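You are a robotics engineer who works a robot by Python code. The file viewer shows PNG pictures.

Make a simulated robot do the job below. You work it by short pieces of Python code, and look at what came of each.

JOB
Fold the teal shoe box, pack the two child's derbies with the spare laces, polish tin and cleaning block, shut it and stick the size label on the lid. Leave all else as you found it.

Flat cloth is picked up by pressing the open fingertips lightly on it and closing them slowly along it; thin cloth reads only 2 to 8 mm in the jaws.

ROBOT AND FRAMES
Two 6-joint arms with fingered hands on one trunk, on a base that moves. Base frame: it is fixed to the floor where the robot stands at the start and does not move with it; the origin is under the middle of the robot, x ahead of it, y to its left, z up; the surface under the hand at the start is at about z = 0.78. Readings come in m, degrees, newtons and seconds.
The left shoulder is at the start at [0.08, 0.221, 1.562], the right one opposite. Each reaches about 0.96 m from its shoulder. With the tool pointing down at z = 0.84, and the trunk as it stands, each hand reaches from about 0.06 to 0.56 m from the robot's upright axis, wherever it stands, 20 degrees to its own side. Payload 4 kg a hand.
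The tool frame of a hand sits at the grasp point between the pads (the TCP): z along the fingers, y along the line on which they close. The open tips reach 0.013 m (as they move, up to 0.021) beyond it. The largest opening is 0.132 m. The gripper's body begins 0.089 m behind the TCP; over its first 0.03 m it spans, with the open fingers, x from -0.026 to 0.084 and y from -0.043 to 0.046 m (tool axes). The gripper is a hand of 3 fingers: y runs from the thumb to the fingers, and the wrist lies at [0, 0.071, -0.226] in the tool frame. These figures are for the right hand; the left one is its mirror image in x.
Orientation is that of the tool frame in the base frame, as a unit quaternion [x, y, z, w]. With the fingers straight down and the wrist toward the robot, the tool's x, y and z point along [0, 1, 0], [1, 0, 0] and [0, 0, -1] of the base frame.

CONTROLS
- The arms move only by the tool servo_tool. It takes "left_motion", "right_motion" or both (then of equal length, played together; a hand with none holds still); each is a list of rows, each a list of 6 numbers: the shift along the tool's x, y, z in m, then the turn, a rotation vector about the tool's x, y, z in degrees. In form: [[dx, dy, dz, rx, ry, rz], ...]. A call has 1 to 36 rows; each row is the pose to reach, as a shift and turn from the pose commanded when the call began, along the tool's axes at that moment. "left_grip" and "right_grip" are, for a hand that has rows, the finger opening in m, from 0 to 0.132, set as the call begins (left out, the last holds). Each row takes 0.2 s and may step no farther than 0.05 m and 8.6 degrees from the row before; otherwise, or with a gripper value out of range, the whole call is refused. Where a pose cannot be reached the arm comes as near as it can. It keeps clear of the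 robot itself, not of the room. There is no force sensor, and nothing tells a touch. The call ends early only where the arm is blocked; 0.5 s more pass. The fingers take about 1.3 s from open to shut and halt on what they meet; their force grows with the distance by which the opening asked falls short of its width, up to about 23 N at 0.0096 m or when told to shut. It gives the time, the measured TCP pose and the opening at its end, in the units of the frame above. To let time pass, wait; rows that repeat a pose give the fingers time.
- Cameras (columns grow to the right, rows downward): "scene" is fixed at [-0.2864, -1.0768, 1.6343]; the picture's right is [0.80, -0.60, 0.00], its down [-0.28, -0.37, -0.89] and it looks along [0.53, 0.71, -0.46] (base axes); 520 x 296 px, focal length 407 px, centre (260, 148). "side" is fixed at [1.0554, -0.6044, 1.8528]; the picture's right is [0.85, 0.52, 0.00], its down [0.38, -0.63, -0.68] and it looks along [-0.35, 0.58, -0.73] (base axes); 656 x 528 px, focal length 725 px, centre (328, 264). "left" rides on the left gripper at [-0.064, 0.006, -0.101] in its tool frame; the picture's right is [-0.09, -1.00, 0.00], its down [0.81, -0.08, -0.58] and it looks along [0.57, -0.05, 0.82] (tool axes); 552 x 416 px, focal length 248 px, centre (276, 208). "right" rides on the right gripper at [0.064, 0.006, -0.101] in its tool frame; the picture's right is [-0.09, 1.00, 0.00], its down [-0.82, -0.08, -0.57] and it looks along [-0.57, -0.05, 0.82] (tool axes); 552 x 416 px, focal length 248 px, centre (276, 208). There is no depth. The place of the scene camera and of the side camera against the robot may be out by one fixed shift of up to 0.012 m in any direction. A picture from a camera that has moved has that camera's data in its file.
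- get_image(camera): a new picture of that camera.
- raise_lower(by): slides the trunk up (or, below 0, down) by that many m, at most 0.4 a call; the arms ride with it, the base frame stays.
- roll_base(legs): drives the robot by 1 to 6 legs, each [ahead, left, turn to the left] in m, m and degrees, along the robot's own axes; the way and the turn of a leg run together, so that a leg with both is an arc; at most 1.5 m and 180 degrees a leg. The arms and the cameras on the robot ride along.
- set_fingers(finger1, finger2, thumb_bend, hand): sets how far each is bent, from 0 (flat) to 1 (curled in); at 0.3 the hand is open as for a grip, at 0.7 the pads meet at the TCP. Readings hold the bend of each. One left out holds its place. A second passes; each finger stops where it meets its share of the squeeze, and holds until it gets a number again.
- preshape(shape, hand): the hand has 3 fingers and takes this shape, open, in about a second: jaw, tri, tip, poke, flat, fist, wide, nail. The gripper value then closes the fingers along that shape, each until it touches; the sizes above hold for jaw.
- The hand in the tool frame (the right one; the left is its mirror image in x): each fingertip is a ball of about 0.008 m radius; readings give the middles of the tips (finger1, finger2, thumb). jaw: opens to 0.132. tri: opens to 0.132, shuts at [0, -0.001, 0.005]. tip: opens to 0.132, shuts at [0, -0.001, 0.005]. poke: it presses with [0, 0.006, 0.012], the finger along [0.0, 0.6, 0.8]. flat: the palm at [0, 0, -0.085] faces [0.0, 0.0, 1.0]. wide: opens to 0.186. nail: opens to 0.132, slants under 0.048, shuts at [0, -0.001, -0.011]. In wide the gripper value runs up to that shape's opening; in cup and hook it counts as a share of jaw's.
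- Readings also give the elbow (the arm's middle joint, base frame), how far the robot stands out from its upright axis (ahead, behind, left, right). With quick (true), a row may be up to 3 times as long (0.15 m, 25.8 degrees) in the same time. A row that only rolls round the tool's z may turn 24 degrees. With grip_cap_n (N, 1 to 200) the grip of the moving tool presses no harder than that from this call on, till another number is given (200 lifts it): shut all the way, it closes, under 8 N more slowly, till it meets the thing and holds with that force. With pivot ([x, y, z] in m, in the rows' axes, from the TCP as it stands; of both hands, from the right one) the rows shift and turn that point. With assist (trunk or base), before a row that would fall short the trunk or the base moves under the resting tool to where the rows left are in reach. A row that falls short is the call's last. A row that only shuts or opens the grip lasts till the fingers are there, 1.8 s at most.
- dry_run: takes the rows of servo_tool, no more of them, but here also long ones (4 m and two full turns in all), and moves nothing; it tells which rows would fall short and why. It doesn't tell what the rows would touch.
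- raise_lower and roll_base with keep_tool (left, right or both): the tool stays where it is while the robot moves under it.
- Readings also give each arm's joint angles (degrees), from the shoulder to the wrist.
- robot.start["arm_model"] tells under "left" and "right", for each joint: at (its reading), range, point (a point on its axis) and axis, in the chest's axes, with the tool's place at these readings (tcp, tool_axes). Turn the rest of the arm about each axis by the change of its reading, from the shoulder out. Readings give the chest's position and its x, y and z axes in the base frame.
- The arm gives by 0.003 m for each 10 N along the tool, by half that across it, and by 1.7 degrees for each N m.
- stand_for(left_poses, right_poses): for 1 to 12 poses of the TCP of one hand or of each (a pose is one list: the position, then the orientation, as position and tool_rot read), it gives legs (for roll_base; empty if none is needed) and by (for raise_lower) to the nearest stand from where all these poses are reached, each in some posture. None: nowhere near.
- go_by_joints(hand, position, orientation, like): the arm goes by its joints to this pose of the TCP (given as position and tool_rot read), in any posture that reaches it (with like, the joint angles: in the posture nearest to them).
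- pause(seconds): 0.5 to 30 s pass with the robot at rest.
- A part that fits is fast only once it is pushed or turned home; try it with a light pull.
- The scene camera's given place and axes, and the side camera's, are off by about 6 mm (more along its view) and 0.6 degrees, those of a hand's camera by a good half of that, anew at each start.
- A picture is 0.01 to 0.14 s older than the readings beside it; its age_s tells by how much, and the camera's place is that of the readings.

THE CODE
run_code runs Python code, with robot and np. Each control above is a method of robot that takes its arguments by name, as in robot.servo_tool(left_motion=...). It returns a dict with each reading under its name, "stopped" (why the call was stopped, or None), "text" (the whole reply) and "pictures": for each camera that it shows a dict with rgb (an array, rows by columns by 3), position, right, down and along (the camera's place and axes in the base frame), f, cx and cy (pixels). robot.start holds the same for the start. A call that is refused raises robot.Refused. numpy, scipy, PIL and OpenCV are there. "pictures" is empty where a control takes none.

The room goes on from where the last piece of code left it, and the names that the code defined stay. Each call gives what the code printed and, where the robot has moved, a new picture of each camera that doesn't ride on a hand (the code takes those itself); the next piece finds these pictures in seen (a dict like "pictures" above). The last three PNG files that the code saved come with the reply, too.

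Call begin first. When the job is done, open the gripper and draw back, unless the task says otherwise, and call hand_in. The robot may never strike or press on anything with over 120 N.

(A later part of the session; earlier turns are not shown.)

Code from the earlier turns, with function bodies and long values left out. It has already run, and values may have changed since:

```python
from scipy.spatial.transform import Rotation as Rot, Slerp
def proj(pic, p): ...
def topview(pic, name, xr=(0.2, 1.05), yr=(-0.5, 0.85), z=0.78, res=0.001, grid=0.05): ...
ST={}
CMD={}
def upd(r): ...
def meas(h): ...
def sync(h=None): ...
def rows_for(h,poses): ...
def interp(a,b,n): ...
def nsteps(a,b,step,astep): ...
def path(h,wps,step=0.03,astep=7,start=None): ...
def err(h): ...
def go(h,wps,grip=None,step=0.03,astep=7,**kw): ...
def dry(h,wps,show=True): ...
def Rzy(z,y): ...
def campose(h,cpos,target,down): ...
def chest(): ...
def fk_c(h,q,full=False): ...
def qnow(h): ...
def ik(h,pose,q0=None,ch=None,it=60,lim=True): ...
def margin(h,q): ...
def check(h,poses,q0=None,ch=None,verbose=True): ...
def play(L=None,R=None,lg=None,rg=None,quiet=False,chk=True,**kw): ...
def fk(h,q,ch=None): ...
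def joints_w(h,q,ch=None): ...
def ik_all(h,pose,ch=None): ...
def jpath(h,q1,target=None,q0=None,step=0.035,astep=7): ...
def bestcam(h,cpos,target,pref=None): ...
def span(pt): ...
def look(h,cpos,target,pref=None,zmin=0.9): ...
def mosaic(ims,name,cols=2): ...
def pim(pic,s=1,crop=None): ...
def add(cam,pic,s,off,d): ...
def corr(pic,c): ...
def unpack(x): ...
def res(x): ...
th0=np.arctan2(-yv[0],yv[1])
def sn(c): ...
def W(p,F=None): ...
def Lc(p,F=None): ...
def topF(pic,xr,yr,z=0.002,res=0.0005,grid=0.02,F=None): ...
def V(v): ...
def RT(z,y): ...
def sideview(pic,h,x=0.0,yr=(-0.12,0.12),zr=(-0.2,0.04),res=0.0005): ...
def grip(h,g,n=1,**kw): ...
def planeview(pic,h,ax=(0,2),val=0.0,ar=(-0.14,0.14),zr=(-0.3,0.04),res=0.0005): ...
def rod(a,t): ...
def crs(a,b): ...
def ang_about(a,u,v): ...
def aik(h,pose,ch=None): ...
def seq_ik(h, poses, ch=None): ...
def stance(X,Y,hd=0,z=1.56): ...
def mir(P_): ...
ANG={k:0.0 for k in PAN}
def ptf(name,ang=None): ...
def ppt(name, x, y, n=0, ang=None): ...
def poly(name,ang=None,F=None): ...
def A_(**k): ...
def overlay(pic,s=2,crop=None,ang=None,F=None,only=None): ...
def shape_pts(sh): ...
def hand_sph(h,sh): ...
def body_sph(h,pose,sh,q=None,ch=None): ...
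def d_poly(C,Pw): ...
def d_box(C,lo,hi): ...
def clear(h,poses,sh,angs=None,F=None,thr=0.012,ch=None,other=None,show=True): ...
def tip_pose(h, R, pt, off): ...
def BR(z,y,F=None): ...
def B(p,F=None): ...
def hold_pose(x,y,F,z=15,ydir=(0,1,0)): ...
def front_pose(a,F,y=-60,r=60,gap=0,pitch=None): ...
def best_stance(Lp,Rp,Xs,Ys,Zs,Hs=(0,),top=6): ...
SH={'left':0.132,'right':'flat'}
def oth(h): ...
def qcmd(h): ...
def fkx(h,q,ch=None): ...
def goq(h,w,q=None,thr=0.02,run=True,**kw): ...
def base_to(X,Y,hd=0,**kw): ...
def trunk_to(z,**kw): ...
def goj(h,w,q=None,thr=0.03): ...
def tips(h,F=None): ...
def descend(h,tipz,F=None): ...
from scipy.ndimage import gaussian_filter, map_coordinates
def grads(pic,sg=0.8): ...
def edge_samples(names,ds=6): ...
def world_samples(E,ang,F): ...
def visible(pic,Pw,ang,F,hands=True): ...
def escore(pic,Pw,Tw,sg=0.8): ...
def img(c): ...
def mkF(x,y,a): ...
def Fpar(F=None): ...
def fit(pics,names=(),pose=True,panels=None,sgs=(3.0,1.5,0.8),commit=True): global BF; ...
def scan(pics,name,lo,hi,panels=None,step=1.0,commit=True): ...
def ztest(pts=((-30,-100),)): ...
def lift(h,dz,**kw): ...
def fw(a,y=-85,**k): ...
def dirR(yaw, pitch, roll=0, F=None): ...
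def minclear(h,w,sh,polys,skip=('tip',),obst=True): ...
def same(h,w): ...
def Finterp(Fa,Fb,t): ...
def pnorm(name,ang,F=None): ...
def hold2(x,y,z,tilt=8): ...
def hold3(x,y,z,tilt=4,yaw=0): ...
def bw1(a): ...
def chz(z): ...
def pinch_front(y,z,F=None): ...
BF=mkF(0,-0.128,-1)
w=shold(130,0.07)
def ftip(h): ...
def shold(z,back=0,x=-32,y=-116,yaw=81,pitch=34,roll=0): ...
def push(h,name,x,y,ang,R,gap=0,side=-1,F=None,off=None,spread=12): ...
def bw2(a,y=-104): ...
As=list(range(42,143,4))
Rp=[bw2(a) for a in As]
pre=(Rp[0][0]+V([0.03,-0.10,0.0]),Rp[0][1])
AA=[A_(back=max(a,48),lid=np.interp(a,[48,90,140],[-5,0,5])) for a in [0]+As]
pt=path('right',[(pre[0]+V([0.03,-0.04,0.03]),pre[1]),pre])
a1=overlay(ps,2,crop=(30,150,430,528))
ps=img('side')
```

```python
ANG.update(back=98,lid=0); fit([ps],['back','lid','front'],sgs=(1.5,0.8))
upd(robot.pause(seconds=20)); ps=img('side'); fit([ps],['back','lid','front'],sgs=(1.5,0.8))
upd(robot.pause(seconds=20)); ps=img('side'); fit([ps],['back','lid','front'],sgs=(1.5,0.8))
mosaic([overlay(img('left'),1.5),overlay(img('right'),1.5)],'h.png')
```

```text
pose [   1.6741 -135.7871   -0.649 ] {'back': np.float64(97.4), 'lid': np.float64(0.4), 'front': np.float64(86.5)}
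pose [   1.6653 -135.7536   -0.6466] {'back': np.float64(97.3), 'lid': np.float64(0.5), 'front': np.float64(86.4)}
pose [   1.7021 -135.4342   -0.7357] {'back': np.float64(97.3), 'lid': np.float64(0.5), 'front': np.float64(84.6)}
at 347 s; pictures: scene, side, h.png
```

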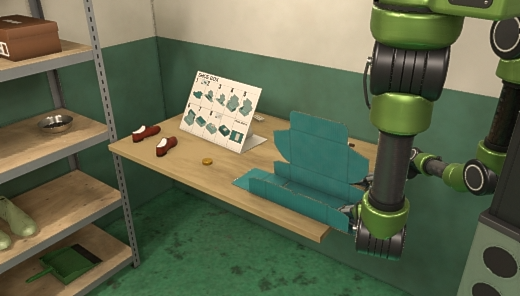

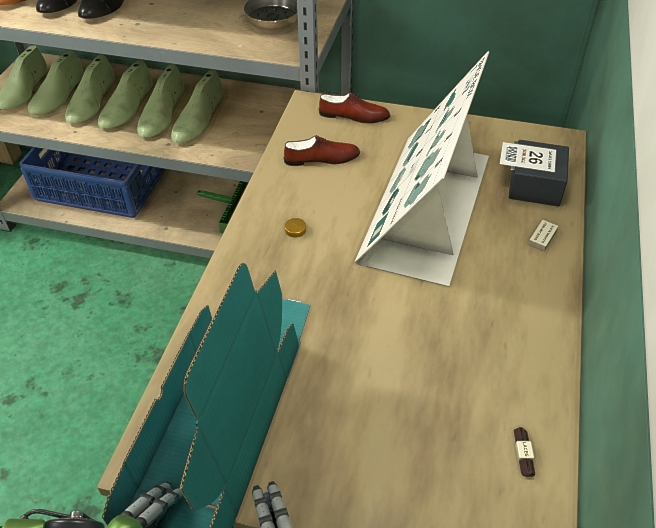

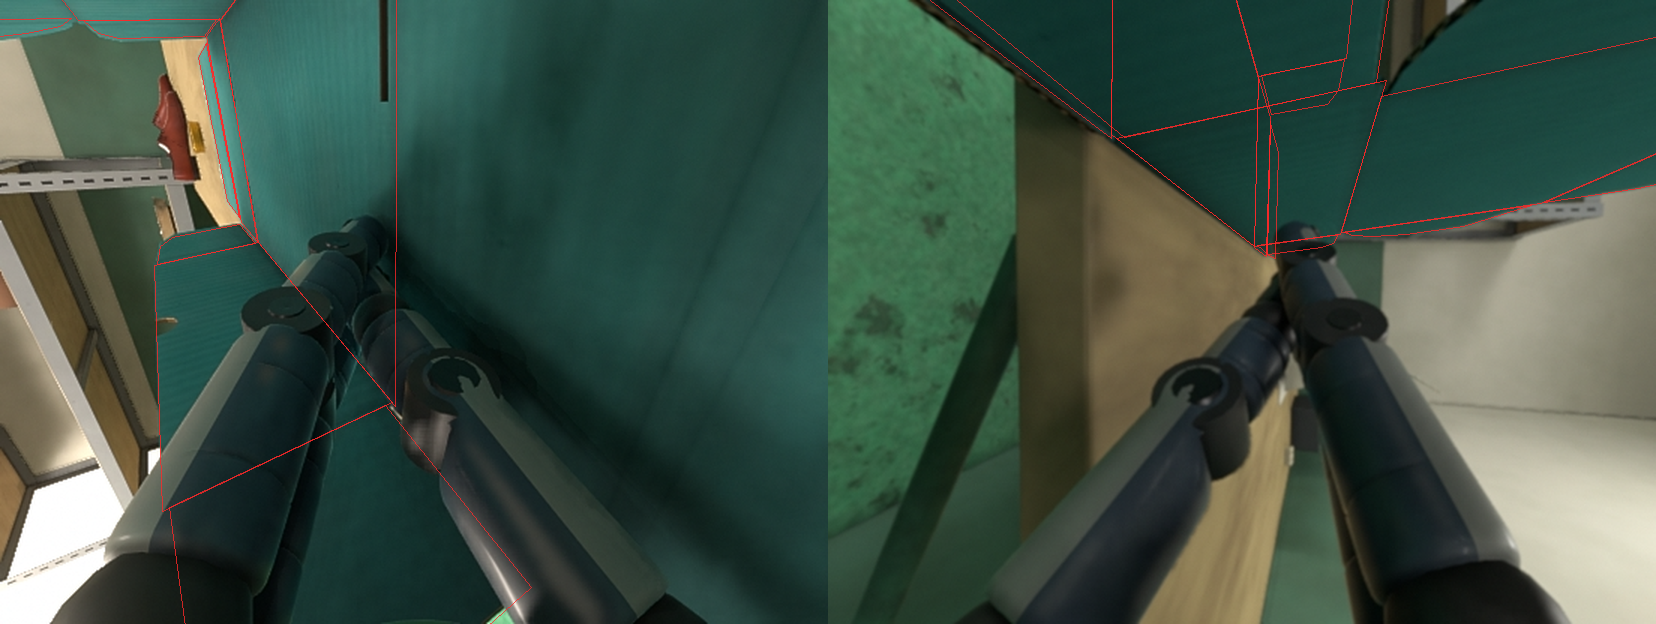

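```python
def tk(t,gap=0):
    a=A_(back=97.4-t,lid=0.5-0.7*t,tuck=-0.2*t)
    return push('right','tuck',365,-80,a,dirR(80,10,75),gap=gap,side=1)
w0=tk(0,20); wout=(w0[0]+V([0,-0.10,0]),w0[1]); wup=(W([0.22,-0.40,0.24]),dirR(95,10,30))
pt=path('right',[(CMD['right'][0]+V([0.04,-0.10,0.03]),None),wup,wout,w0]); ok,_=check('right',pt); c=clear('right',pt,'flat',other=(meas('left'),'flat'),thr=0.015)
pt2=[tk(t) for t in np.arange(0,18.1,2)]; check('right',pt+pt2)
```

```text
right bad [] qmin [ -29.  -45.   85.   38. -112.  -99.] qmax [ 58.  -9. 136.  62. -27.  43.] end [-24. -26. 128.  40. -37.  43.]
right near: other-palm 9@20, tuck-f2 13@23, other-th 28@18
right bad [] qmin [ -29.  -45.   85.   38. -112.  -99.] qmax [ 58.  -9. 136.  65. -27.  43.] end [ 14. -21. 123.  65. -68.  17.]
at 347 s; pictures: none, as the robot has not moved
```

```python
def tk(t,gap=0):
    a=A_(back=97.4-t,lid=0.5-0.7*t,tuck=-0.2*t)
    return push('right','tuck',375,-88,a,dirR(84,22,70),gap=gap,side=1)
w0=tk(0,14); wout=(w0[0]+V([0,-0.05,0.005]),w0[1]); wup=(W([0.17,-0.34,0.31]),dirR(88,22,55))
pt=path('right',[(CMD['right'][0]+V([0.04,-0.08,0.03]),None),wup,wout,w0]); ok,_=check('right',pt); c=clear('right',pt,'flat',other=(meas('left'),'flat'),thr=0.012)
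pt2=[tk(t) for t in np.arange(0,18.1,2)]; ok,_=check('right',pt+pt2)
if ok and not any(k[0]=='other' and v[0]<0.02 for k,v in c.items()):
    play(R=pt); play(R=path('right',pt2,step=0.015))
    ps=img('side'); ANG.update(back=80,lid=-12,tuck=-3); fit([ps,img('scene')],['back','lid','tuck'],pose=False)
    play(R=path('right',pt2[::-1]+[w0],step=0.015)); upd(robot.pause(seconds=1))
    ps=img('side'); ANG.update(back=90,lid=-2,tuck=0); fit([ps,img('left')],['back','lid','tuck']); overlay(ps,2,crop=(30,150,430,528)).save('s.png')
```

```text
right bad [] qmin [ -18.  -32.   84.   36. -112.  -97.] qmax [ 40.  -8. 144.  57. -61.  52.] end [-18. -23. 136.  36. -64.  52.]
right near: tuck-f2 6@23, tuck-f1 10@23, tuck-f2tip 12@22
right bad [] qmin [ -18.  -32.   84.   36. -112.  -97.] qmax [ 40.  -8. 144.  57. -61.  52.] end [ 16. -15. 129.  56. -87.  30.]
STOP/SHORT: None | ["right hand out of reach, approached as far as the arm can: row 17 (row 17: the arm would meet the robot's body; short by 0.022 m and 2.0 degrees)", "right joints allow a turn about the tool's z of: [0.0, -10.0]"]
right (array([ 0.1664, -0.0452,  0.0197]), array([  2.5353, -11.1471,   8.0035]))
Traceback (most recent call last):
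  File "code62", line 9, in <module>
    play(R=pt); play(R=path('right',pt2,step=0.015))
    ~~~~^^^^^^
  File "code5", line 65, in play
    raise RuntimeError('move ended early')
RuntimeError: move ended early
at 351 s; pictures: scene, side
```

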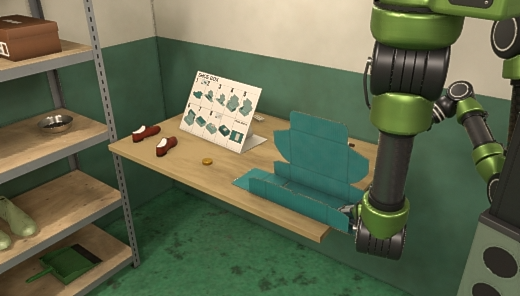

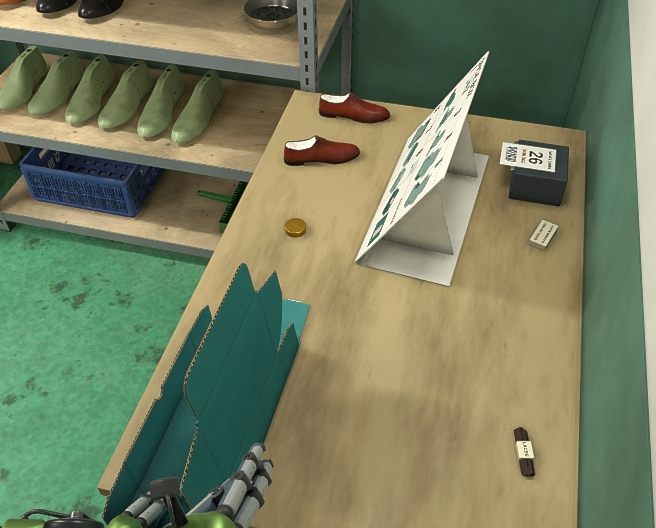

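```python
print(qnow('right'),Lc(meas('right')[0]),tips('right').round())
def tk(t,gap=0):
    a=A_(back=97.4-t,lid=0.5-0.7*t,tuck=-0.2*t)
    return push('right','tuck',380,10,a,dirR(78,25,50),gap=gap,side=1)
w0=tk(0,14); wout=(w0[0]+V([0,0,0.06]),w0[1]); wup=(W([0.17,-0.18,0.37]),dirR(85,25,50))
pt=path('right',[wup,wout,w0]); ok,_=check('right',pt); c=clear('right',pt,'flat',other=(meas('left'),'flat'),thr=0.015)
pt2=[tk(t) for t in np.arange(0,18.1,2)]; ok,_=check('right',pt+pt2)
r=dry('right',pt+pt2[::3])
```

```text
[  31.5  -23.7  142.1   56.2 -106.1   13.6] [ 0.1402 -0.3304  0.3073] [[ 155. -171.  322.]
 [ 166. -179.  303.]
 [ 159. -187.  317.]]
right bad [] qmin [ -23.  -19.  124.   18. -108.   19.] qmax [ 25.   6. 141.  53. -79.  57.] end [-23.  -3. 124.  18. -79.  54.]
right near: tuck-f2 6@14, tuck-f2tip 9@14
right bad [] qmin [ -23.  -19.  120.   18. -108.   19.] qmax [ 25.   6. 141.  53. -79.  57.] end [  2.  -0. 120.  34. -88.  33.]
every row is in reach
right fingertips at the last pose, as now bent (base frame): [[0.727, -0.125, 1.08], [0.742, -0.132, 1.062], [0.734, -0.142, 1.076]]
at 351 s; pictures: scene, side
```

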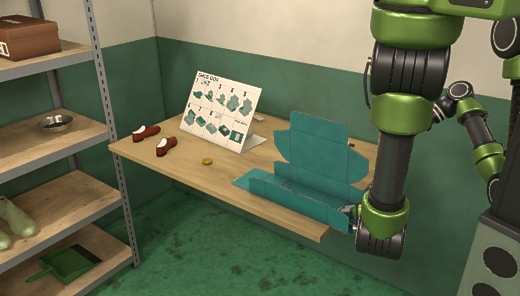

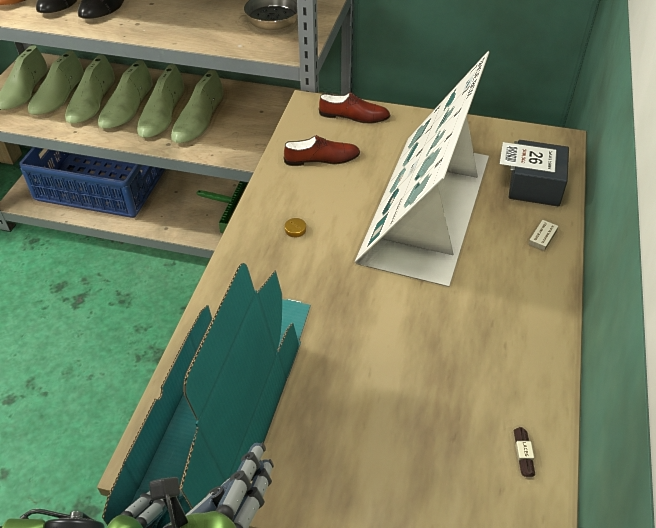

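```python
play(R=pt); play(R=path('right',pt2,step=0.015))
ps=img('side'); pl=img('left'); ANG.update(back=80,lid=-12,tuck=-3); fit([ps,img('scene'),pl],['back','lid','tuck'],pose=False)
a1=overlay(ps,2,crop=(30,150,430,528))
play(R=path('right',pt2[::-1]+[w0],step=0.015)); upd(robot.pause(seconds=1))
ps=img('side'); pl=img('left'); ANG.update(back=90,lid=-2,tuck=0); fit([ps,pl,img('scene')],['back','lid','tuck']); mosaic([a1,overlay(ps,2,crop=(30,150,430,528))],'s.png')
```

```text
right at [ 0.5697 -0.1936  1.0689] err mm [ 0.1 -0.2 -0.1] deg [0.  0.3 0.2] w 0.0 J [-23.1  -3.5 124.6  18.6 -79.   53.6]
right at [ 0.7184 -0.1508  1.0649] err mm [ 1.1 -0.6  0.7] deg [-0.1  0.1 -0.4] w 0.0 J [  3.1  -1.1 121.1  34.3 -88.   33.2]
pose [   1.7021 -135.4342   -0.7357] {'back': np.float64(80.1), 'lid': np.float64(-10.2), 'tuck': np.float64(-10.7)}
right at [ 0.5707 -0.1928  1.0687] err mm [ 1.1  0.6 -0.3] deg [ 0.   0.  -0.4] w 0.0 J [-23.3  -3.4 124.6  18.1 -78.9  54.2]
pose [   1.4616 -128.6028   -0.522 ] {'back': np.float64(76.2), 'lid': np.float64(0.3), 'tuck': np.float64(-0.4)}
at 366 s; pictures: scene, side, s.png
```

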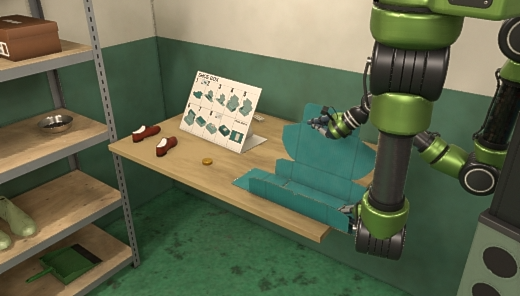

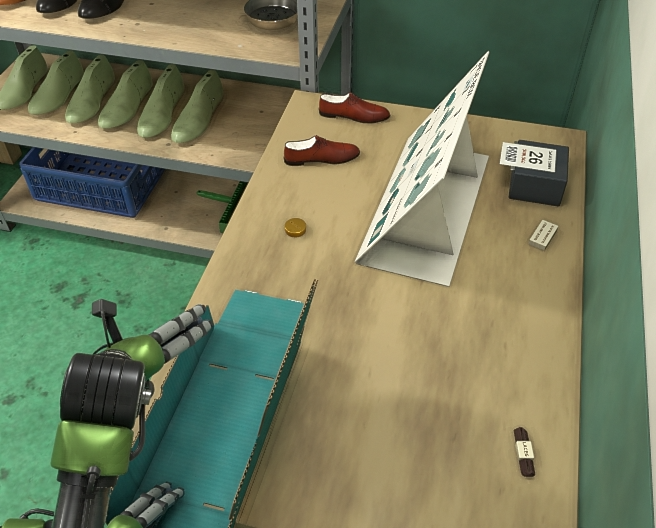

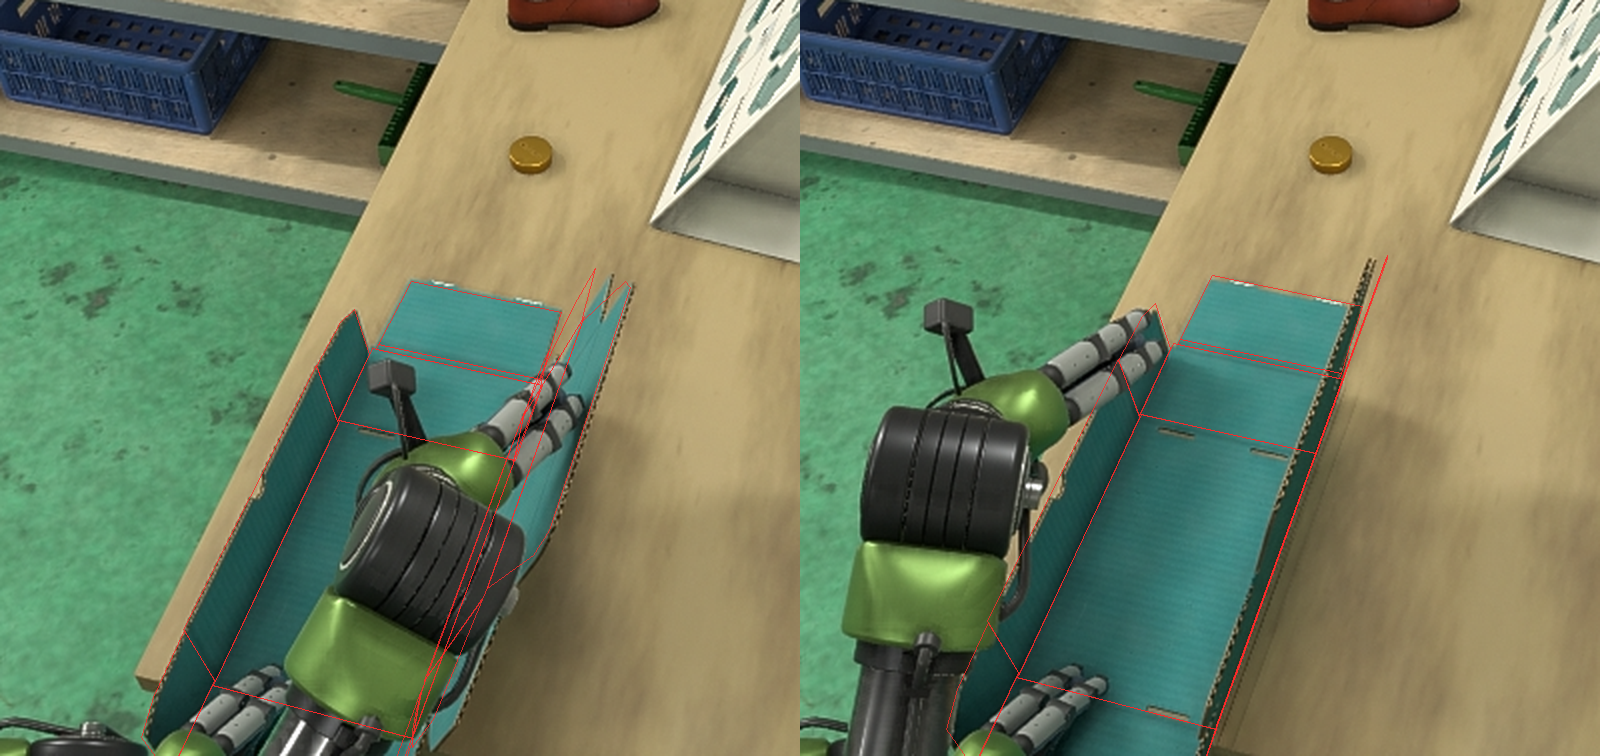

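```python
def world_samples(E,ang,F):
    Pw=[];Tw=[];Nw=[];Rm=F['R'].as_matrix()
    for n,(p,t) in E.items():
        R_,tt=ptf(n,ang); Pw.append((p@R_.T+tt)@Rm.T+F['o']); Tw.append(np.c_[t@R_.T@Rm.T,np.tile(Rm@R_[:,2],(len(p),1))])
    return np.concatenate(Pw),np.concatenate(Tw)
def escore(pic,Pw,Tw,sg=0.8):
    uv=proj(pic,Pw); t=proj(pic,Pw+Tw[:,:3]*0.002)-uv; t/=np.linalg.norm(t,axis=1)[:,None]+1e-9
    gx,gy=grads(pic,sg); c=[uv[:,1]-0.5,uv[:,0]-0.5]; s=0
    for k in range(3): s=s+(map_coordinates(gx[k],c,order=1,mode='nearest')*t[:,1]-map_coordinates(gy[k],c,order=1,mode='nearest')*t[:,0])**2
    d=Pw-pic['position']; d/=np.linalg.norm(d,axis=1)[:,None]
    return np.sqrt(np.sqrt(s))*np.clip(0.3+np.abs((d*Tw[:,3:]).sum(1))/0.25,0,1)
BF=mkF(0.0016,-0.1356,-0.65); ANG.update(back=79,lid=0,tuck=0); fit([pl,img('right'),img('scene')],['back','lid'],pose=False,sgs=(1.5,0.8))
w1=(CMD['right'][0]+V([0.0,0,0.07]),CMD['right'][1]); w2=(W([0.24,-0.13,0.37]),dirR(105,30,20)); w3=(W([0.25,-0.22,0.22]),dirR(120,25,0)); w4=(bw2(70)[0]+V([0.03,-0.02,0.02]),bw2(70)[1])
pt=path('right',[w1,w2,w3,w4,bw2(72)]); ok,_=check('right',pt); c=clear('right',pt,'flat',other=(meas('left'),'flat'),thr=0.015); r=dry('right',pt[::2])
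if ok and 'every row' in r['text'] and min([v[0] for v in c.values()]+[1])>0.003:
    play(R=pt); play(R=path('right',[bw2(a) for a in range(75,96,3)],step=0.01)); ps=img('side'); ANG['back']=92; fit([ps],['back','lid'],pose=False)
    play(R=path('right',[bw2(a) for a in range(90,69,-5)],step=0.01)); ps=img('side'); ANG['back']=88; fit([ps,img('left'),img('right')],['back','lid','front'])
    overlay(ps,2,crop=(30,150,430,528)).save('s.png')
```

```text
pose [   1.6  -135.6    -0.65] {'back': np.float64(83.0), 'lid': np.float64(-5.3)}
right bad [8, 9, 10, 11, 12, 13, 14] qmin [ -23.   -7.   83.   18. -115.  -90.] qmax [ 30.  25. 130.  39. -69.  58.] end [ 23.  -7.  83.  39. -69. -86.]
right near: back-f1tip 11@26, back-f1 14@26
right hand would fall short: row 5, 6, 7, 8 (row 5: joint 5 at its end (1 is at the shoulder); short by 0.016 m and 3.0 degrees; another posture of the arm reaches the last pose; with assist the robot looks for a place from which the rows are in reach)
right fingertips at the last pose, as now bent (base frame): [[0.712, -0.26, 0.841], [0.727, -0.242, 0.84], [0.73, -0.26, 0.842]]
at 366 s; pictures: scene, side
```

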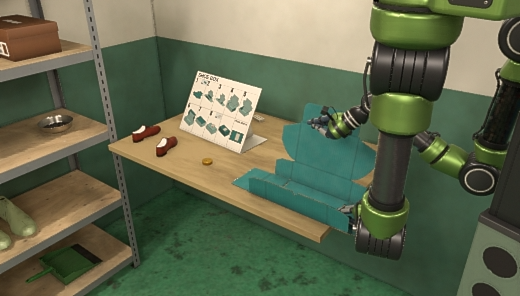

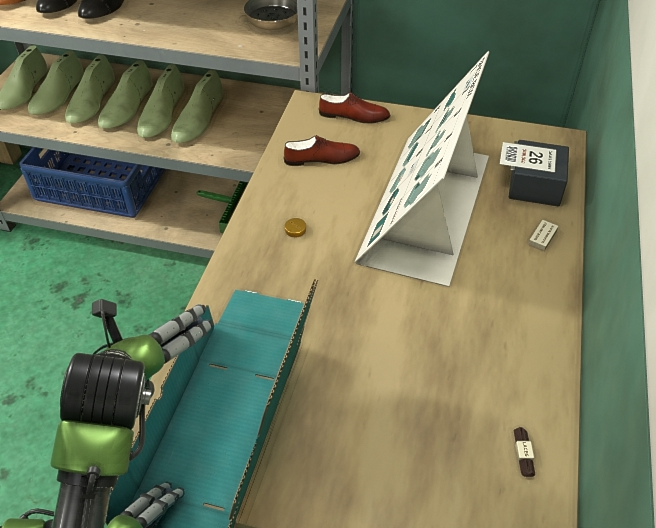

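```python
w1=(CMD['right'][0]+V([0.0,0,0.06]),dirR(80,15,50)); w2=(W([0.24,-0.13,0.36]),dirR(95,10,40)); w3=(W([0.26,-0.22,0.20]),dirR(115,12,10))
pt=path('right',[w1,w2,w3,w4,bw2(72)]); ok,_=check('right',pt); c=clear('right',pt,'flat',other=(meas('left'),'flat'),thr=0.015); r=dry('right',pt[::2])
if ok and 'every row' in r['text'] and min([v[0] for v in c.values()]+[1])>0.003:
    play(R=pt); play(R=path('right',[bw2(a) for a in range(75,97,3)],step=0.01)); ps=img('side'); ANG['back']=92; fit([ps],['back','lid'],pose=False)
    play(R=path('right',[bw2(a) for a in range(90,69,-5)],step=0.01)); ps=img('side'); ANG['back']=88; fit([ps,img('left'),img('right')],['back','lid','front'])
    overlay(ps,2,crop=(30,150,430,528)).save('s.png')
```

```text
right bad [] qmin [ -23.   -7.   83.   18. -100.  -90.] qmax [ 33.  12. 130.  50. -69.  52.] end [ 23.  -7.  83.  39. -69. -86.]
right near: back-f1tip 11@27, back-f1 14@27
every row is in reach
right fingertips at the last pose, as now bent (base frame): [[0.73, -0.265, 0.851], [0.746, -0.247, 0.85], [0.748, -0.266, 0.852]]
right at [ 0.7353 -0.2652  0.8234] err mm [ 0.7 -1.   1.7] deg [ 0.2  0.2 -0.1] w 0.0 J [ 24.2  -8.   83.4  39.7 -69.1 -87.2]
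right at [ 0.7122 -0.2743  0.8357] err mm [ 0.7 -1.5  0.5] deg [ 0.   0.4 -0.3] w 0.0 J [ 18.1 -10.   92.3  29.8 -75.  -76.3]
pose [   1.6  -135.6    -0.65] {'back': np.float64(94.3), 'lid': np.float64(-0.8)}
right at [ 0.7372 -0.2646  0.8219] err mm [ 1.  -1.   1.7] deg [-0.1  0.3 -0.5] w 0.0 J [ 24.4  -7.7  82.6  40.2 -68.8 -87.3]
pose [   2.6628 -130.5829   -0.4566] {'back': np.float64(95.1), 'lid': np.float64(-1.7), 'front': np.float64(85.7)}
at 376 s; pictures: scene, side, s.png
```

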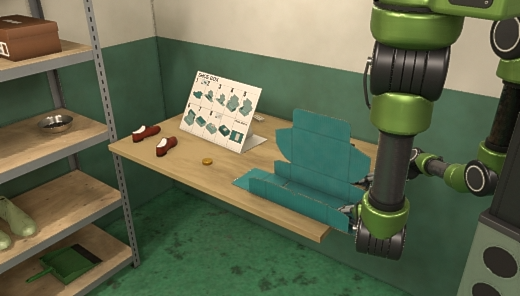

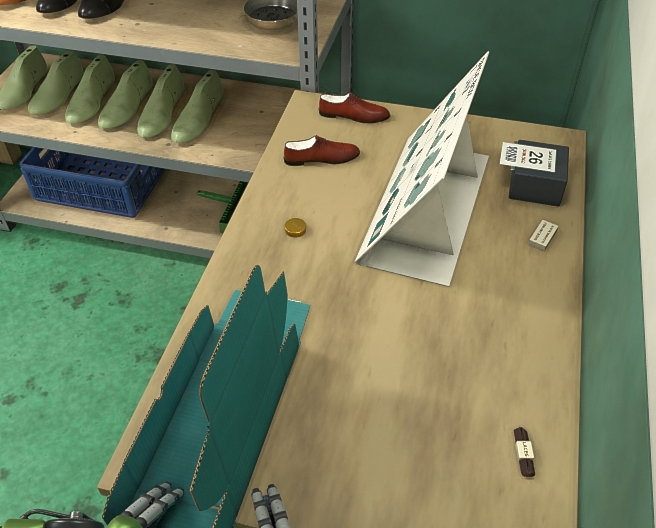

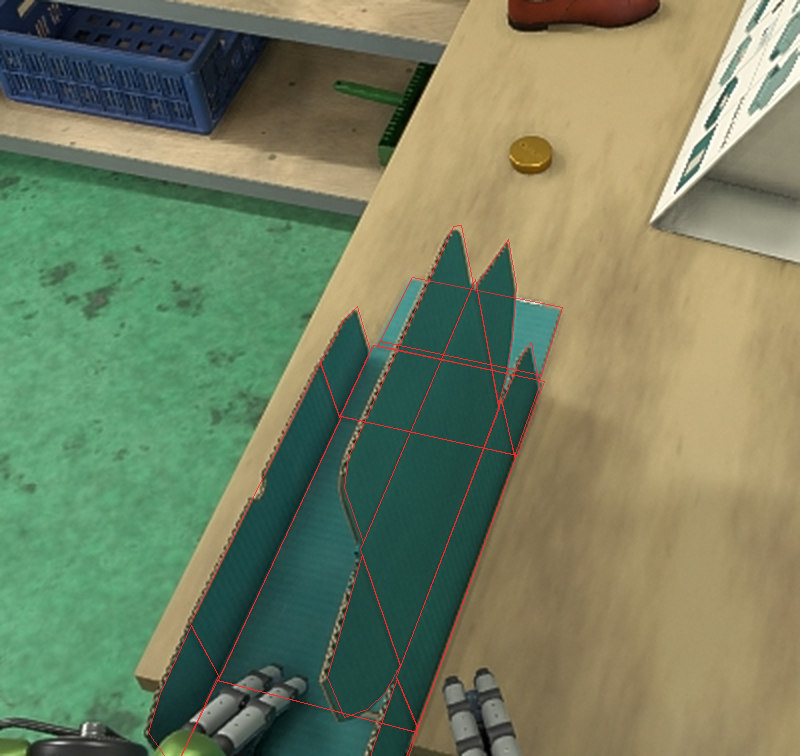

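```python
BF=mkF(0.002,-0.134,-0.6); ANG.update(back=94.5,lid=-1,front=85.5)
def holdX(x,y,z,tx=0): return (B([x,y,z]),BR([0,tx,-1],[-1,0,0]))
def ear_pose(h,sgn,ytip,g,pitch=25,z=26,roll=90,x0=0):
    # sgn=-1 right side; tips at |Y|=ytip
    R=dirR(-90*sgn,pitch,roll); zt=np.interp(g,[0.132,0.186],[0.0045,-0.007])
    return tip_pose(h,R,B([x0,sgn*ytip,z]),[0,0,zt])
EARS=[(225,0.186),(192,0.186),(188,0.15),(183,0.105),(170,0.06),(158,0.042),(134,0.042),(110,0.042),(97,0.042)]
Ep=[ear_pose('right',-1,y,g) for y,g in EARS]
def sideang(n,o,t,**k): return A_(**{'out'+n:o,'sp'+n:t/2,'in'+n:t/2},**k)
SA=[(-8,0),(0,0),(10,8),(25,20),(45,34),(70,34),(88,36),(90,60),(90,90),(85,115)]
def stageA(o,t):
    tot=o+t; R=dirR(90,np.interp(tot,[0,40,110,200],[-12,-5,15,45]),0)
    return push('right','inR',-15,-(217+55),sideang('R',o,t),R)
Ap=[stageA(*s) for s in SA]
def pinchB(h,sgn,pitch,yc,zc,x=-25): return (B([x,sgn*yc,zc]),dirR(-90*sgn,pitch,180))
Bp=[pinchB('right',-1,*a) for a in ((30,150,100),(49,108,95),(70,105,70),(90,108,52),(90,125,35))]
Lp=[holdX(0,55,130),holdX(0,55,8)]
out=[]
for X in (-0.15,-0.25,-0.35,-0.45):
  for Y in (-0.55,-0.62,-0.7,-0.78):
    for z in (1.5,1.44,1.38,1.32):
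      for hd in (45,60,75,90):
        ch=stance(X,Y,hd,z); ms=[seq_ik('left',Lp,ch)[0]]+[seq_ik('right',s,ch)[0] for s in (Ep,Ap,Bp)]
        out.append((min(ms),*ms,X,Y,z,hd))
out.sort(reverse=True)
for o in out[:10]: print(np.round(o,2))
```

```text
[15.08 28.46 15.81 15.08 20.76 -0.45 -0.62  1.38 45.  ]
[13.14 27.67 17.35 23.18 13.14 -0.35 -0.55  1.44 45.  ]
[12.31 23.81 25.08 18.75 12.31 -0.15 -0.7   1.44 75.  ]
[10.63 23.97 13.36 12.51 10.63 -0.35 -0.55  1.38 45.  ]
[10.17 23.85 22.13 10.17 15.53 -0.45 -0.7   1.32 45.  ]
[10.06 35.   28.92 23.96 10.06 -0.35 -0.62  1.44 45.  ]
[ 9.9  29.55 24.77 13.33  9.9  -0.15 -0.7   1.38 75.  ]
[ 9.62 31.85 27.93 24.41  9.62 -0.15 -0.7   1.44 60.  ]
[ 9.12 20.57 21.73 22.98  9.12 -0.35 -0.62  1.44 60.  ]
[ 8.37 13.05 29.01 11.01  8.37 -0.15 -0.78  1.44 60.  ]
at 376 s; pictures: none, as the robot has not moved
```

```python
out=[]
for X in (-0.36,-0.40,-0.44):
  for Y in (-0.56,-0.6,-0.64):
    for z in (1.44,1.42,1.40,1.38):
      for hd in (35,45,55):
        ch=stance(X,Y,hd,z); ms=[seq_ik('left',Lp,ch)[0]]+[seq_ik('right',s,ch)[0] for s in (Ep,Ap,Bp)]
        out.append((min(ms),*ms,X,Y,z,hd))
out.sort(reverse=True)
for o in out[:5]: print(np.round(o,2))
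X,Y,z,hd=out[0][5:]; ch=stance(X,Y,hd,z)
print(seq_ik('left',Lp,ch)[1].round())
for s in (Ep,Ap,Bp): print(seq_ik('right',s,ch)[1][[0,len(s)//2,-1]].round())
E90=dict(efR=90,ebR=90,back=91,front=89)
clear('left',Lp,0.08,A_(back=92),ch=ch)
for w,(y,g),e in zip(Ep,EARS,(0,0,12,30,55,65,90,112,126)): clear('right',[w],g,A_(efR=e,ebR=e),ch=ch,other=(Lp[1],0.08),thr=0.006)
clear('right',Ap,'flat',[sideang('R',max(o,0),t,**E90) for o,t in SA],ch=ch,other=(Lp[1],0.08))
clear('right',Bp,0.06,A_(**E90),ch=ch,other=(Lp[1],0.08))
```

```text
[21.46 31.11 23.27 21.46 21.47 -0.44 -0.64  1.4  35.  ]
[19.01 24.08 20.45 19.01 19.9  -0.44 -0.64  1.4  45.  ]
[18.77 29.59 22.61 21.77 18.77 -0.4  -0.6   1.42 35.  ]
[18.44 31.21 20.89 18.86 18.44 -0.4  -0.6   1.44 45.  ]
[18.4  26.98 18.4  19.22 22.69 -0.44 -0.6   1.4  35.  ]
[[  3.  28.  76.  25. -73. 141.]
 [  3.  29.  54.  30. -54. 130.]]
[[  0.   5.  70.  70. -92.  -1.]
 [ -5.   9.  65.  71. -87.   1.]
 [-12.  19.  51.  73. -80.  -1.]]
[[   6.    3.   39.   90.  -50. -130.]
 [ -14.   -4.  100.   24.  -69.  -43.]
 [ -27.   17.   80.    2.  -94.  -28.]]
[[-15.  -4.  85. 115. -44.  66.]
 [-25.  11.  85.  36. -46. 138.]
 [-28.  19.  74.  19. -58. 149.]]
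left near: base-f1tip -7@1, base-f2tip -7@1, base-thtip -6@1, table-f1tip -5@1, table-f2tip -5@1, table-thtip -4@1, base-f1 0@1, base-f2 0@1, table-f1 2@1, table-f2 2@1, base-th 3@1, table-th 5@1, lid-th 7@0, back-th 10@1
right near: 
right near: ebR-f1 -3@0, efR-th -3@0, ebR-f2 2@0, efR-thtip 3@0, ebR-f2tip 6@0
right near: efR-th -2@0, ebR-f1 2@0, efR-thtip 3@0, outR-f2tip 4@0, ebR-f2 5@0, ebR-f1tip 5@0, ebR-f2tip 6@0
right near: efR-thtip 1@0, ebR-f1tip 1@0, efR-th 4@0, outR-f2tip 4@0, ebR-f2tip 5@0
right near: ebR-f1tip -0@0, efR-thtip 3@0, outR-f2tip 4@0
right near: ebR-f1tip -5@0, efR-thtip -2@0, ebR-f1 3@0, ebR-f2tip 3@0, outR-f2tip 5@0
right near: ebR-f1tip -6@0, ebR-f1 -0@0, efR-thtip 0@0, ebR-f2tip 4@0, outR-f2tip 5@0
right near: ebR-f1tip -9@0, ebR-f1 -7@0, efR-thtip -2@0, ebR-f2tip 0@0, ebR-f2 3@0, efR-th 3@0, base-f2tip 5@0
right near: ebR-f1tip -7@0, ebR-f1 -7@0, efR-thtip 1@0, ebR-f2tip 2@0, ebR-f2 2@0, base-f2tip 5@0, efR-th 5@0
right near: inR-f1 -5@1, inR-f2 -5@1, inR-f1tip -2@1, inR-f2tip -2@1, inR-thtip 0@1, inR-th 1@9, outR-th 6@9, efR-th 12@9
right near: efR-f2tip -1@1, efR-f1tip -1@1, ebR-f1tip 9@1, efR-f1 9@1, efR-f2 9@1, wR-cam 12@4, lid-cam 12@3
at 376 s; pictures: none, as the robot has not moved
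```

```python
def base_move(X,Y,hd,order='tr',thr=0.025,run=True,**kw):
    cp,cR=chest(); a0=ST['robot x, y, heading'][2]; turn=np.degrees(th0)+hd-a0; t=W([X,Y,0]); d=np.r_[t[:2]-np.array(ST['robot x, y, heading'][:2]),0]
    steps=[(u,0) for u in np.linspace(0,1,10)]+[(1,u) for u in np.linspace(0,1,10)]
    if order=='rt': steps=[(b,a) for a,b in steps]
    bad={}
    for h in ('left','right'):
        p,R=meas(h)
        for i,(u,v) in enumerate(steps):
            Rz=Rot.from_euler('z',turn*v,degrees=True); ch=(cp+d*u,Rz.as_matrix()@cR)
            for k,val in clear(h,[(cp+d*u+Rz.apply(p-cp),Rz*R)],SH[h],ch=ch,thr=thr,show=False).items(): bad[(h,)+k]=min(bad.get((h,)+k,9),round(val[0],3))
    if bad: print('sweep near',bad)
    if bad or not run: return False
    if order=='tr': base_to(X,Y,hd,**kw)
    else:
        dl=Rot.from_euler('z',-(a0+turn),degrees=True).apply(d)
        r=upd(robot.roll_base(legs=[[0,0,float(turn)],[float(dl[0]),float(dl[1]),0]],**kw)); sync(); print('base',Lc(chest()[0]),ST['robot x, y, heading'],r['stopped'])
    return True
go('right',[(CMD['right'][0]+V([0.04,-0.13,0.08]),None)])
pt=path('left',[shold(25),shold(70,0.03),shold(190,0.03,x=-70)]); clear('left',pt[2:],'flat',thr=0.015); play(L=pt)
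ok=base_move(-0.43,-0.63,38,'tr') or base_move(-0.43,-0.63,38,'rt')
```

```text
right at [ 0.8125 -0.3769  0.9011] err mm [-0.  -0.7  0.9] deg [-0.2 -0.  -0.2] w 0.0 J [  50.6  -17.1  104.6   37.7  -94.9 -100. ]
left near: 
left at [ 0.547  -0.3617  0.9802] err mm [-1.   1.  -1.5] deg [ 0.1 -0.1 -0.1] w 0.0001 J [ -56.   -11.2  124.9  -15.  -105.9   59.3]
sweep near {('right', 'wR', 'f2'): np.float64(0.022), ('right', 'wR', 'f2tip'): np.float64(0.019)}
sweep near {('left', 'wR', 'f1'): np.float64(0.012), ('left', 'wR', 'f1tip'): np.float64(0.005), ('left', 'wR', 'f2'): np.float64(0.015), ('left', 'wR', 'f2tip'): np.float64(0.009), ('left', 'wR', 'thtip'): np.float64(0.021)}
at 381 s; pictures: scene, side
```

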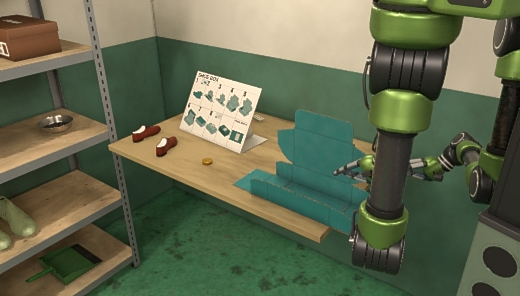

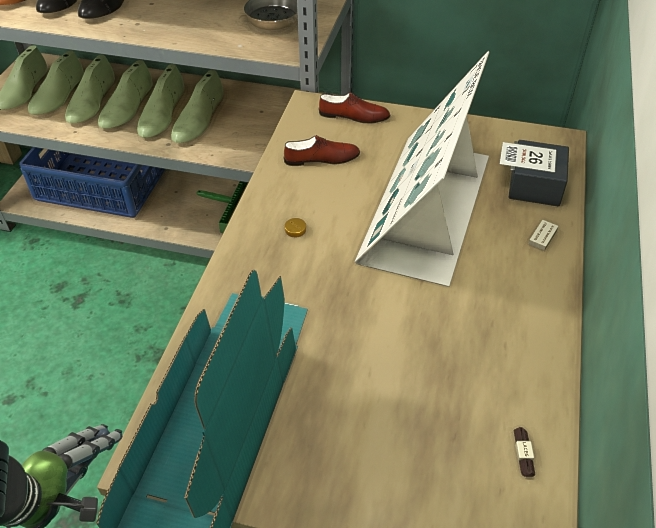

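```python
go('right',[(CMD['right'][0]+V([0.0,-0.035,0.0]),None)])
if base_move(-0.43,-0.63,38,'tr'):
    trunk_to(1.405)
    upd(robot.preshape(shape='jaw',hand='left')); grip('left',0.08); SH['left']=0.08
    ps=img('side'); fit([ps,img('left')],['back','lid','front'])
    w=holdX(-70,30,190); pt=goq('left',w,same('left',w),run=False)
    overlay(ps,2,crop=(30,150,430,528)).save('s.png')
```

```text
right at [ 0.8214 -0.4096  0.9001] err mm [-1.4  0.1 -0.1] deg [-0.3  0.1 -0.2] w 0.0 J [  57.8  -18.9  105.9   36.6  -98.9 -106.1]
base [-0.4311 -0.6285  0.6552] [0.3026, -0.7819, 54.7]
trunk 1.4059 None
pose [  -1.9537 -143.594    -0.8335] {'back': np.float64(93.7), 'lid': np.float64(0.4), 'front': np.float64(86.6)}
left near: 
[ -55.  -12.  125.  -15. -106.   59.] [  1.  18. 102.  25. -87. 146.] 21
at 390 s; pictures: scene, side, s.png
```

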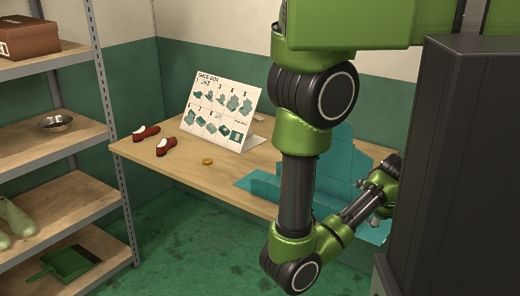

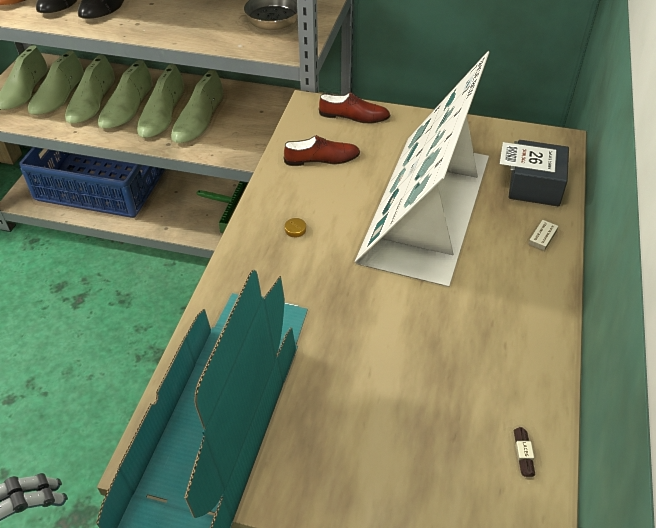

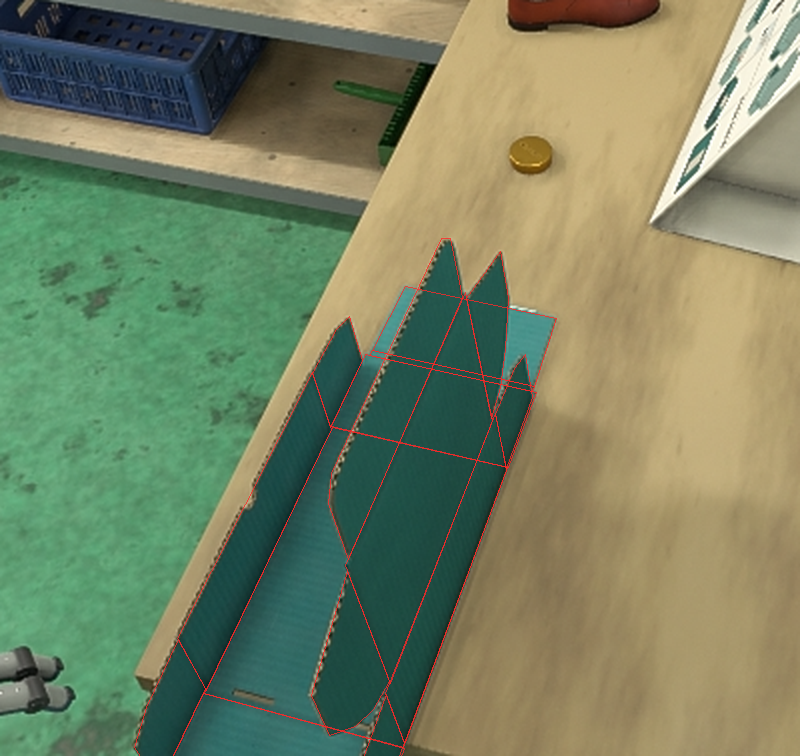

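```python
goq('left',w,same('left',w)); grip('left',0.07); SH['left']=0.07
pt=path('left',[holdX(-10,55,140),holdX(-6,55,60),holdX(-4,55,26)]); clear('left',pt,0.07,thr=0.012); play(L=pt); sync('left')
ps=img('side'); pl=img('left'); fit([ps,pl],['back','lid','front'])
descend('left',5.0)
upd(robot.preshape(shape='wide',hand='right')); SH['right']=0.186
Ep=[ear_pose('right',-1,y,g,x0=2) for y,g in EARS]
w=ear_pose('right',-1,260,0.186,z=60); pt=goq('right',w,same('right',w),run=False)
overlay(pl,2).save('l.png')
```

```text
left at [ 0.5011 -0.1868  0.9717] err mm [ 2.  -2.1 -0.3] deg [-0.2 -0.   0.2] w 0.0801 J [  0.8  17.4 102.5  24.  -87.2 146.8]
left near: lid-th 9@2, base-f1tip 11@7, base-f2tip 11@7, back-th 11@7, front-f2 11@7, front-f1 11@7, base-thtip 12@7
left at [ 0.557  -0.1423  0.8072] err mm [ 1.5 -0.  -0.8] deg [-0.2  0.1  0.2] w 0.0698 J [ -1.7  24.6  64.   27.  -57.7 134.9]
pose [  -1.6393 -143.9174   -0.8622] {'back': np.float64(93.8), 'lid': np.float64(0.3), 'front': np.float64(86.0)}
left at [ 0.5577 -0.1458  0.7963] err mm [ 0.7 -3.5  4.2] deg [0.3 0.2 0.1] w 0.0697 J [ -1.8  25.1  61.2  27.4 -55.8 134. ]
[[-46.3  63.2   9.8]
 [-46.2  39.    9.4]
 [ 41.1  51.5  10.5]]
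right near: 
[  57.  -19.  106.   37.  -98. -106.] [  11.   -5.   86.   68. -100.    2.] 15
at 399 s; pictures: scene, side, l.png
```

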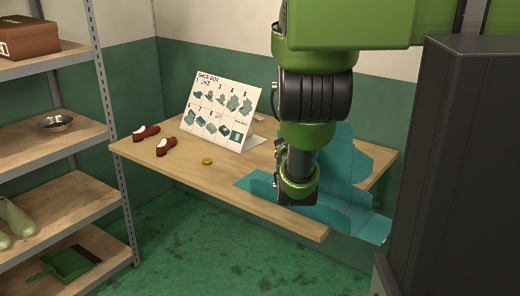

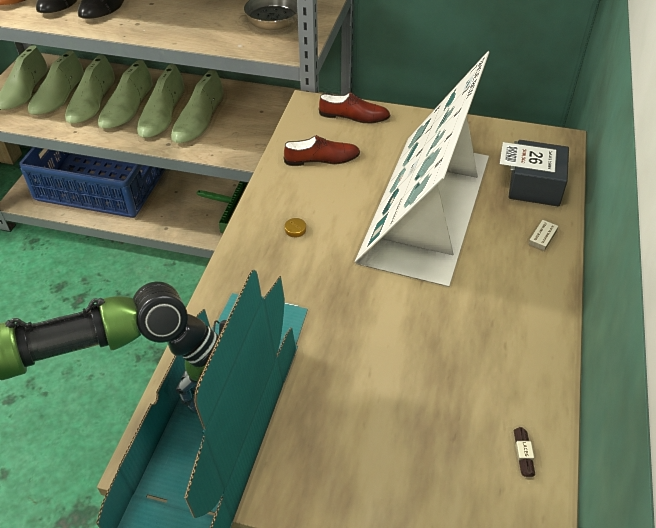

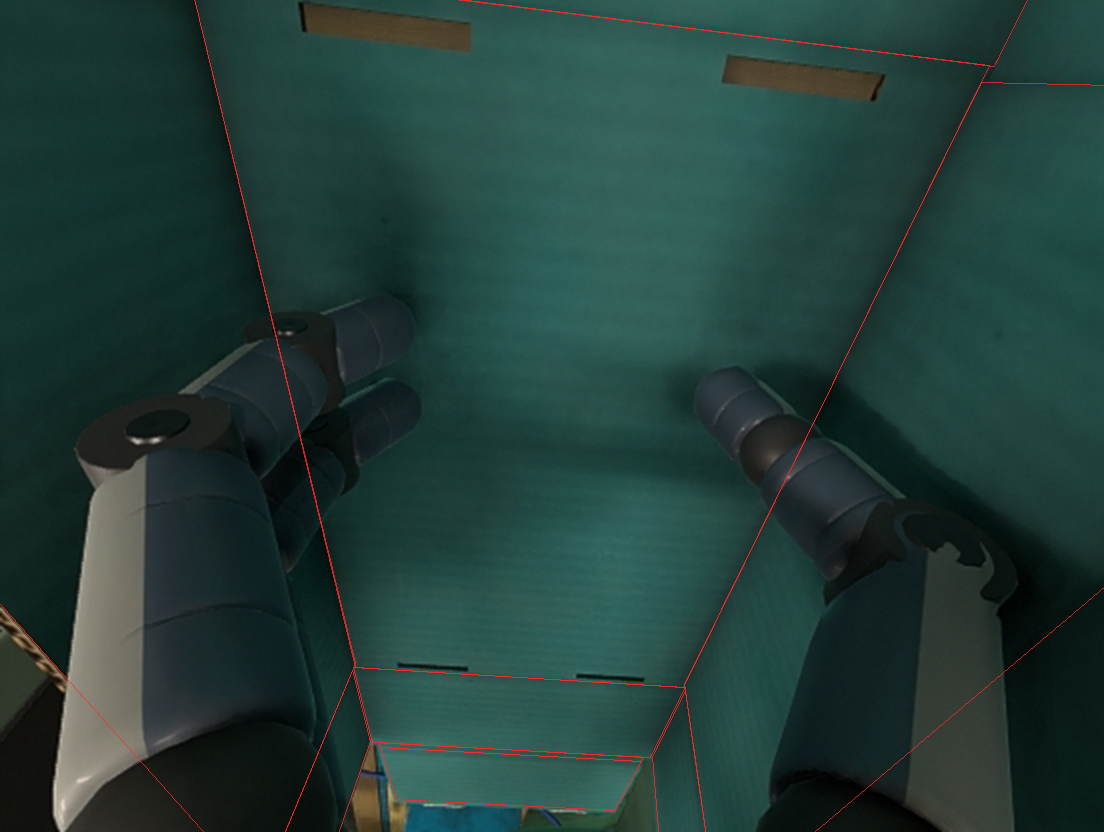

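```python
goq('right',w,same('right',w)); go('right',[Ep[0]],step=0.015); sync('right'); print(tips('right').round())
fit([img('side'),img('left')],['back','lid','front'],sgs=(1.5,0.8))
Ep=[ear_pose('right',-1,y,g,x0=1) for y,g in EARS]
ims=[overlay(img('right'),1.3)]
for k in (1,2,3):
    go('right',[Ep[k]],grip=EARS[k][1],step=0.006,quiet=True); SH['right']=EARS[k][1]; print(tips('right').round())
    ims.append(pim(img('right'),1.3))
mosaic(ims,'r.png',2)
```

```text
right at [ 0.6481 -0.4361  0.8376] err mm [ 2.3  1.7 -1.4] deg [ 0.2  0.  -0.2] w 0.1834 J [  11.1   -5.9   86.2   68.5 -100.7    2.3]
right at [ 0.6385 -0.4044  0.805 ] err mm [ 0.5 -0.8 -0. ] deg [ 0.2  0.2 -0.2] w 0.1834 J [  6.2  -1.2  75.3  69.2 -94.   -1.9]
[[ 103. -224.   38.]
 [ 103. -236.   17.]
 [ -99. -231.   29.]]
pose [  -1.0434 -143.9782   -0.8559] {'back': np.float64(94.3), 'lid': np.float64(-0.2), 'front': np.float64(86.2)}
[[ 103. -191.   38.]
 [ 103. -202.   16.]
 [-101. -199.   28.]]
[[  89. -185.   38.]
 [  88. -194.   16.]
 [ -97. -201.   31.]]
[[  50. -176.   34.]
 [  46. -187.   13.]
 [ -51. -180.   23.]]
at 408 s; pictures: scene, side, r.png
```

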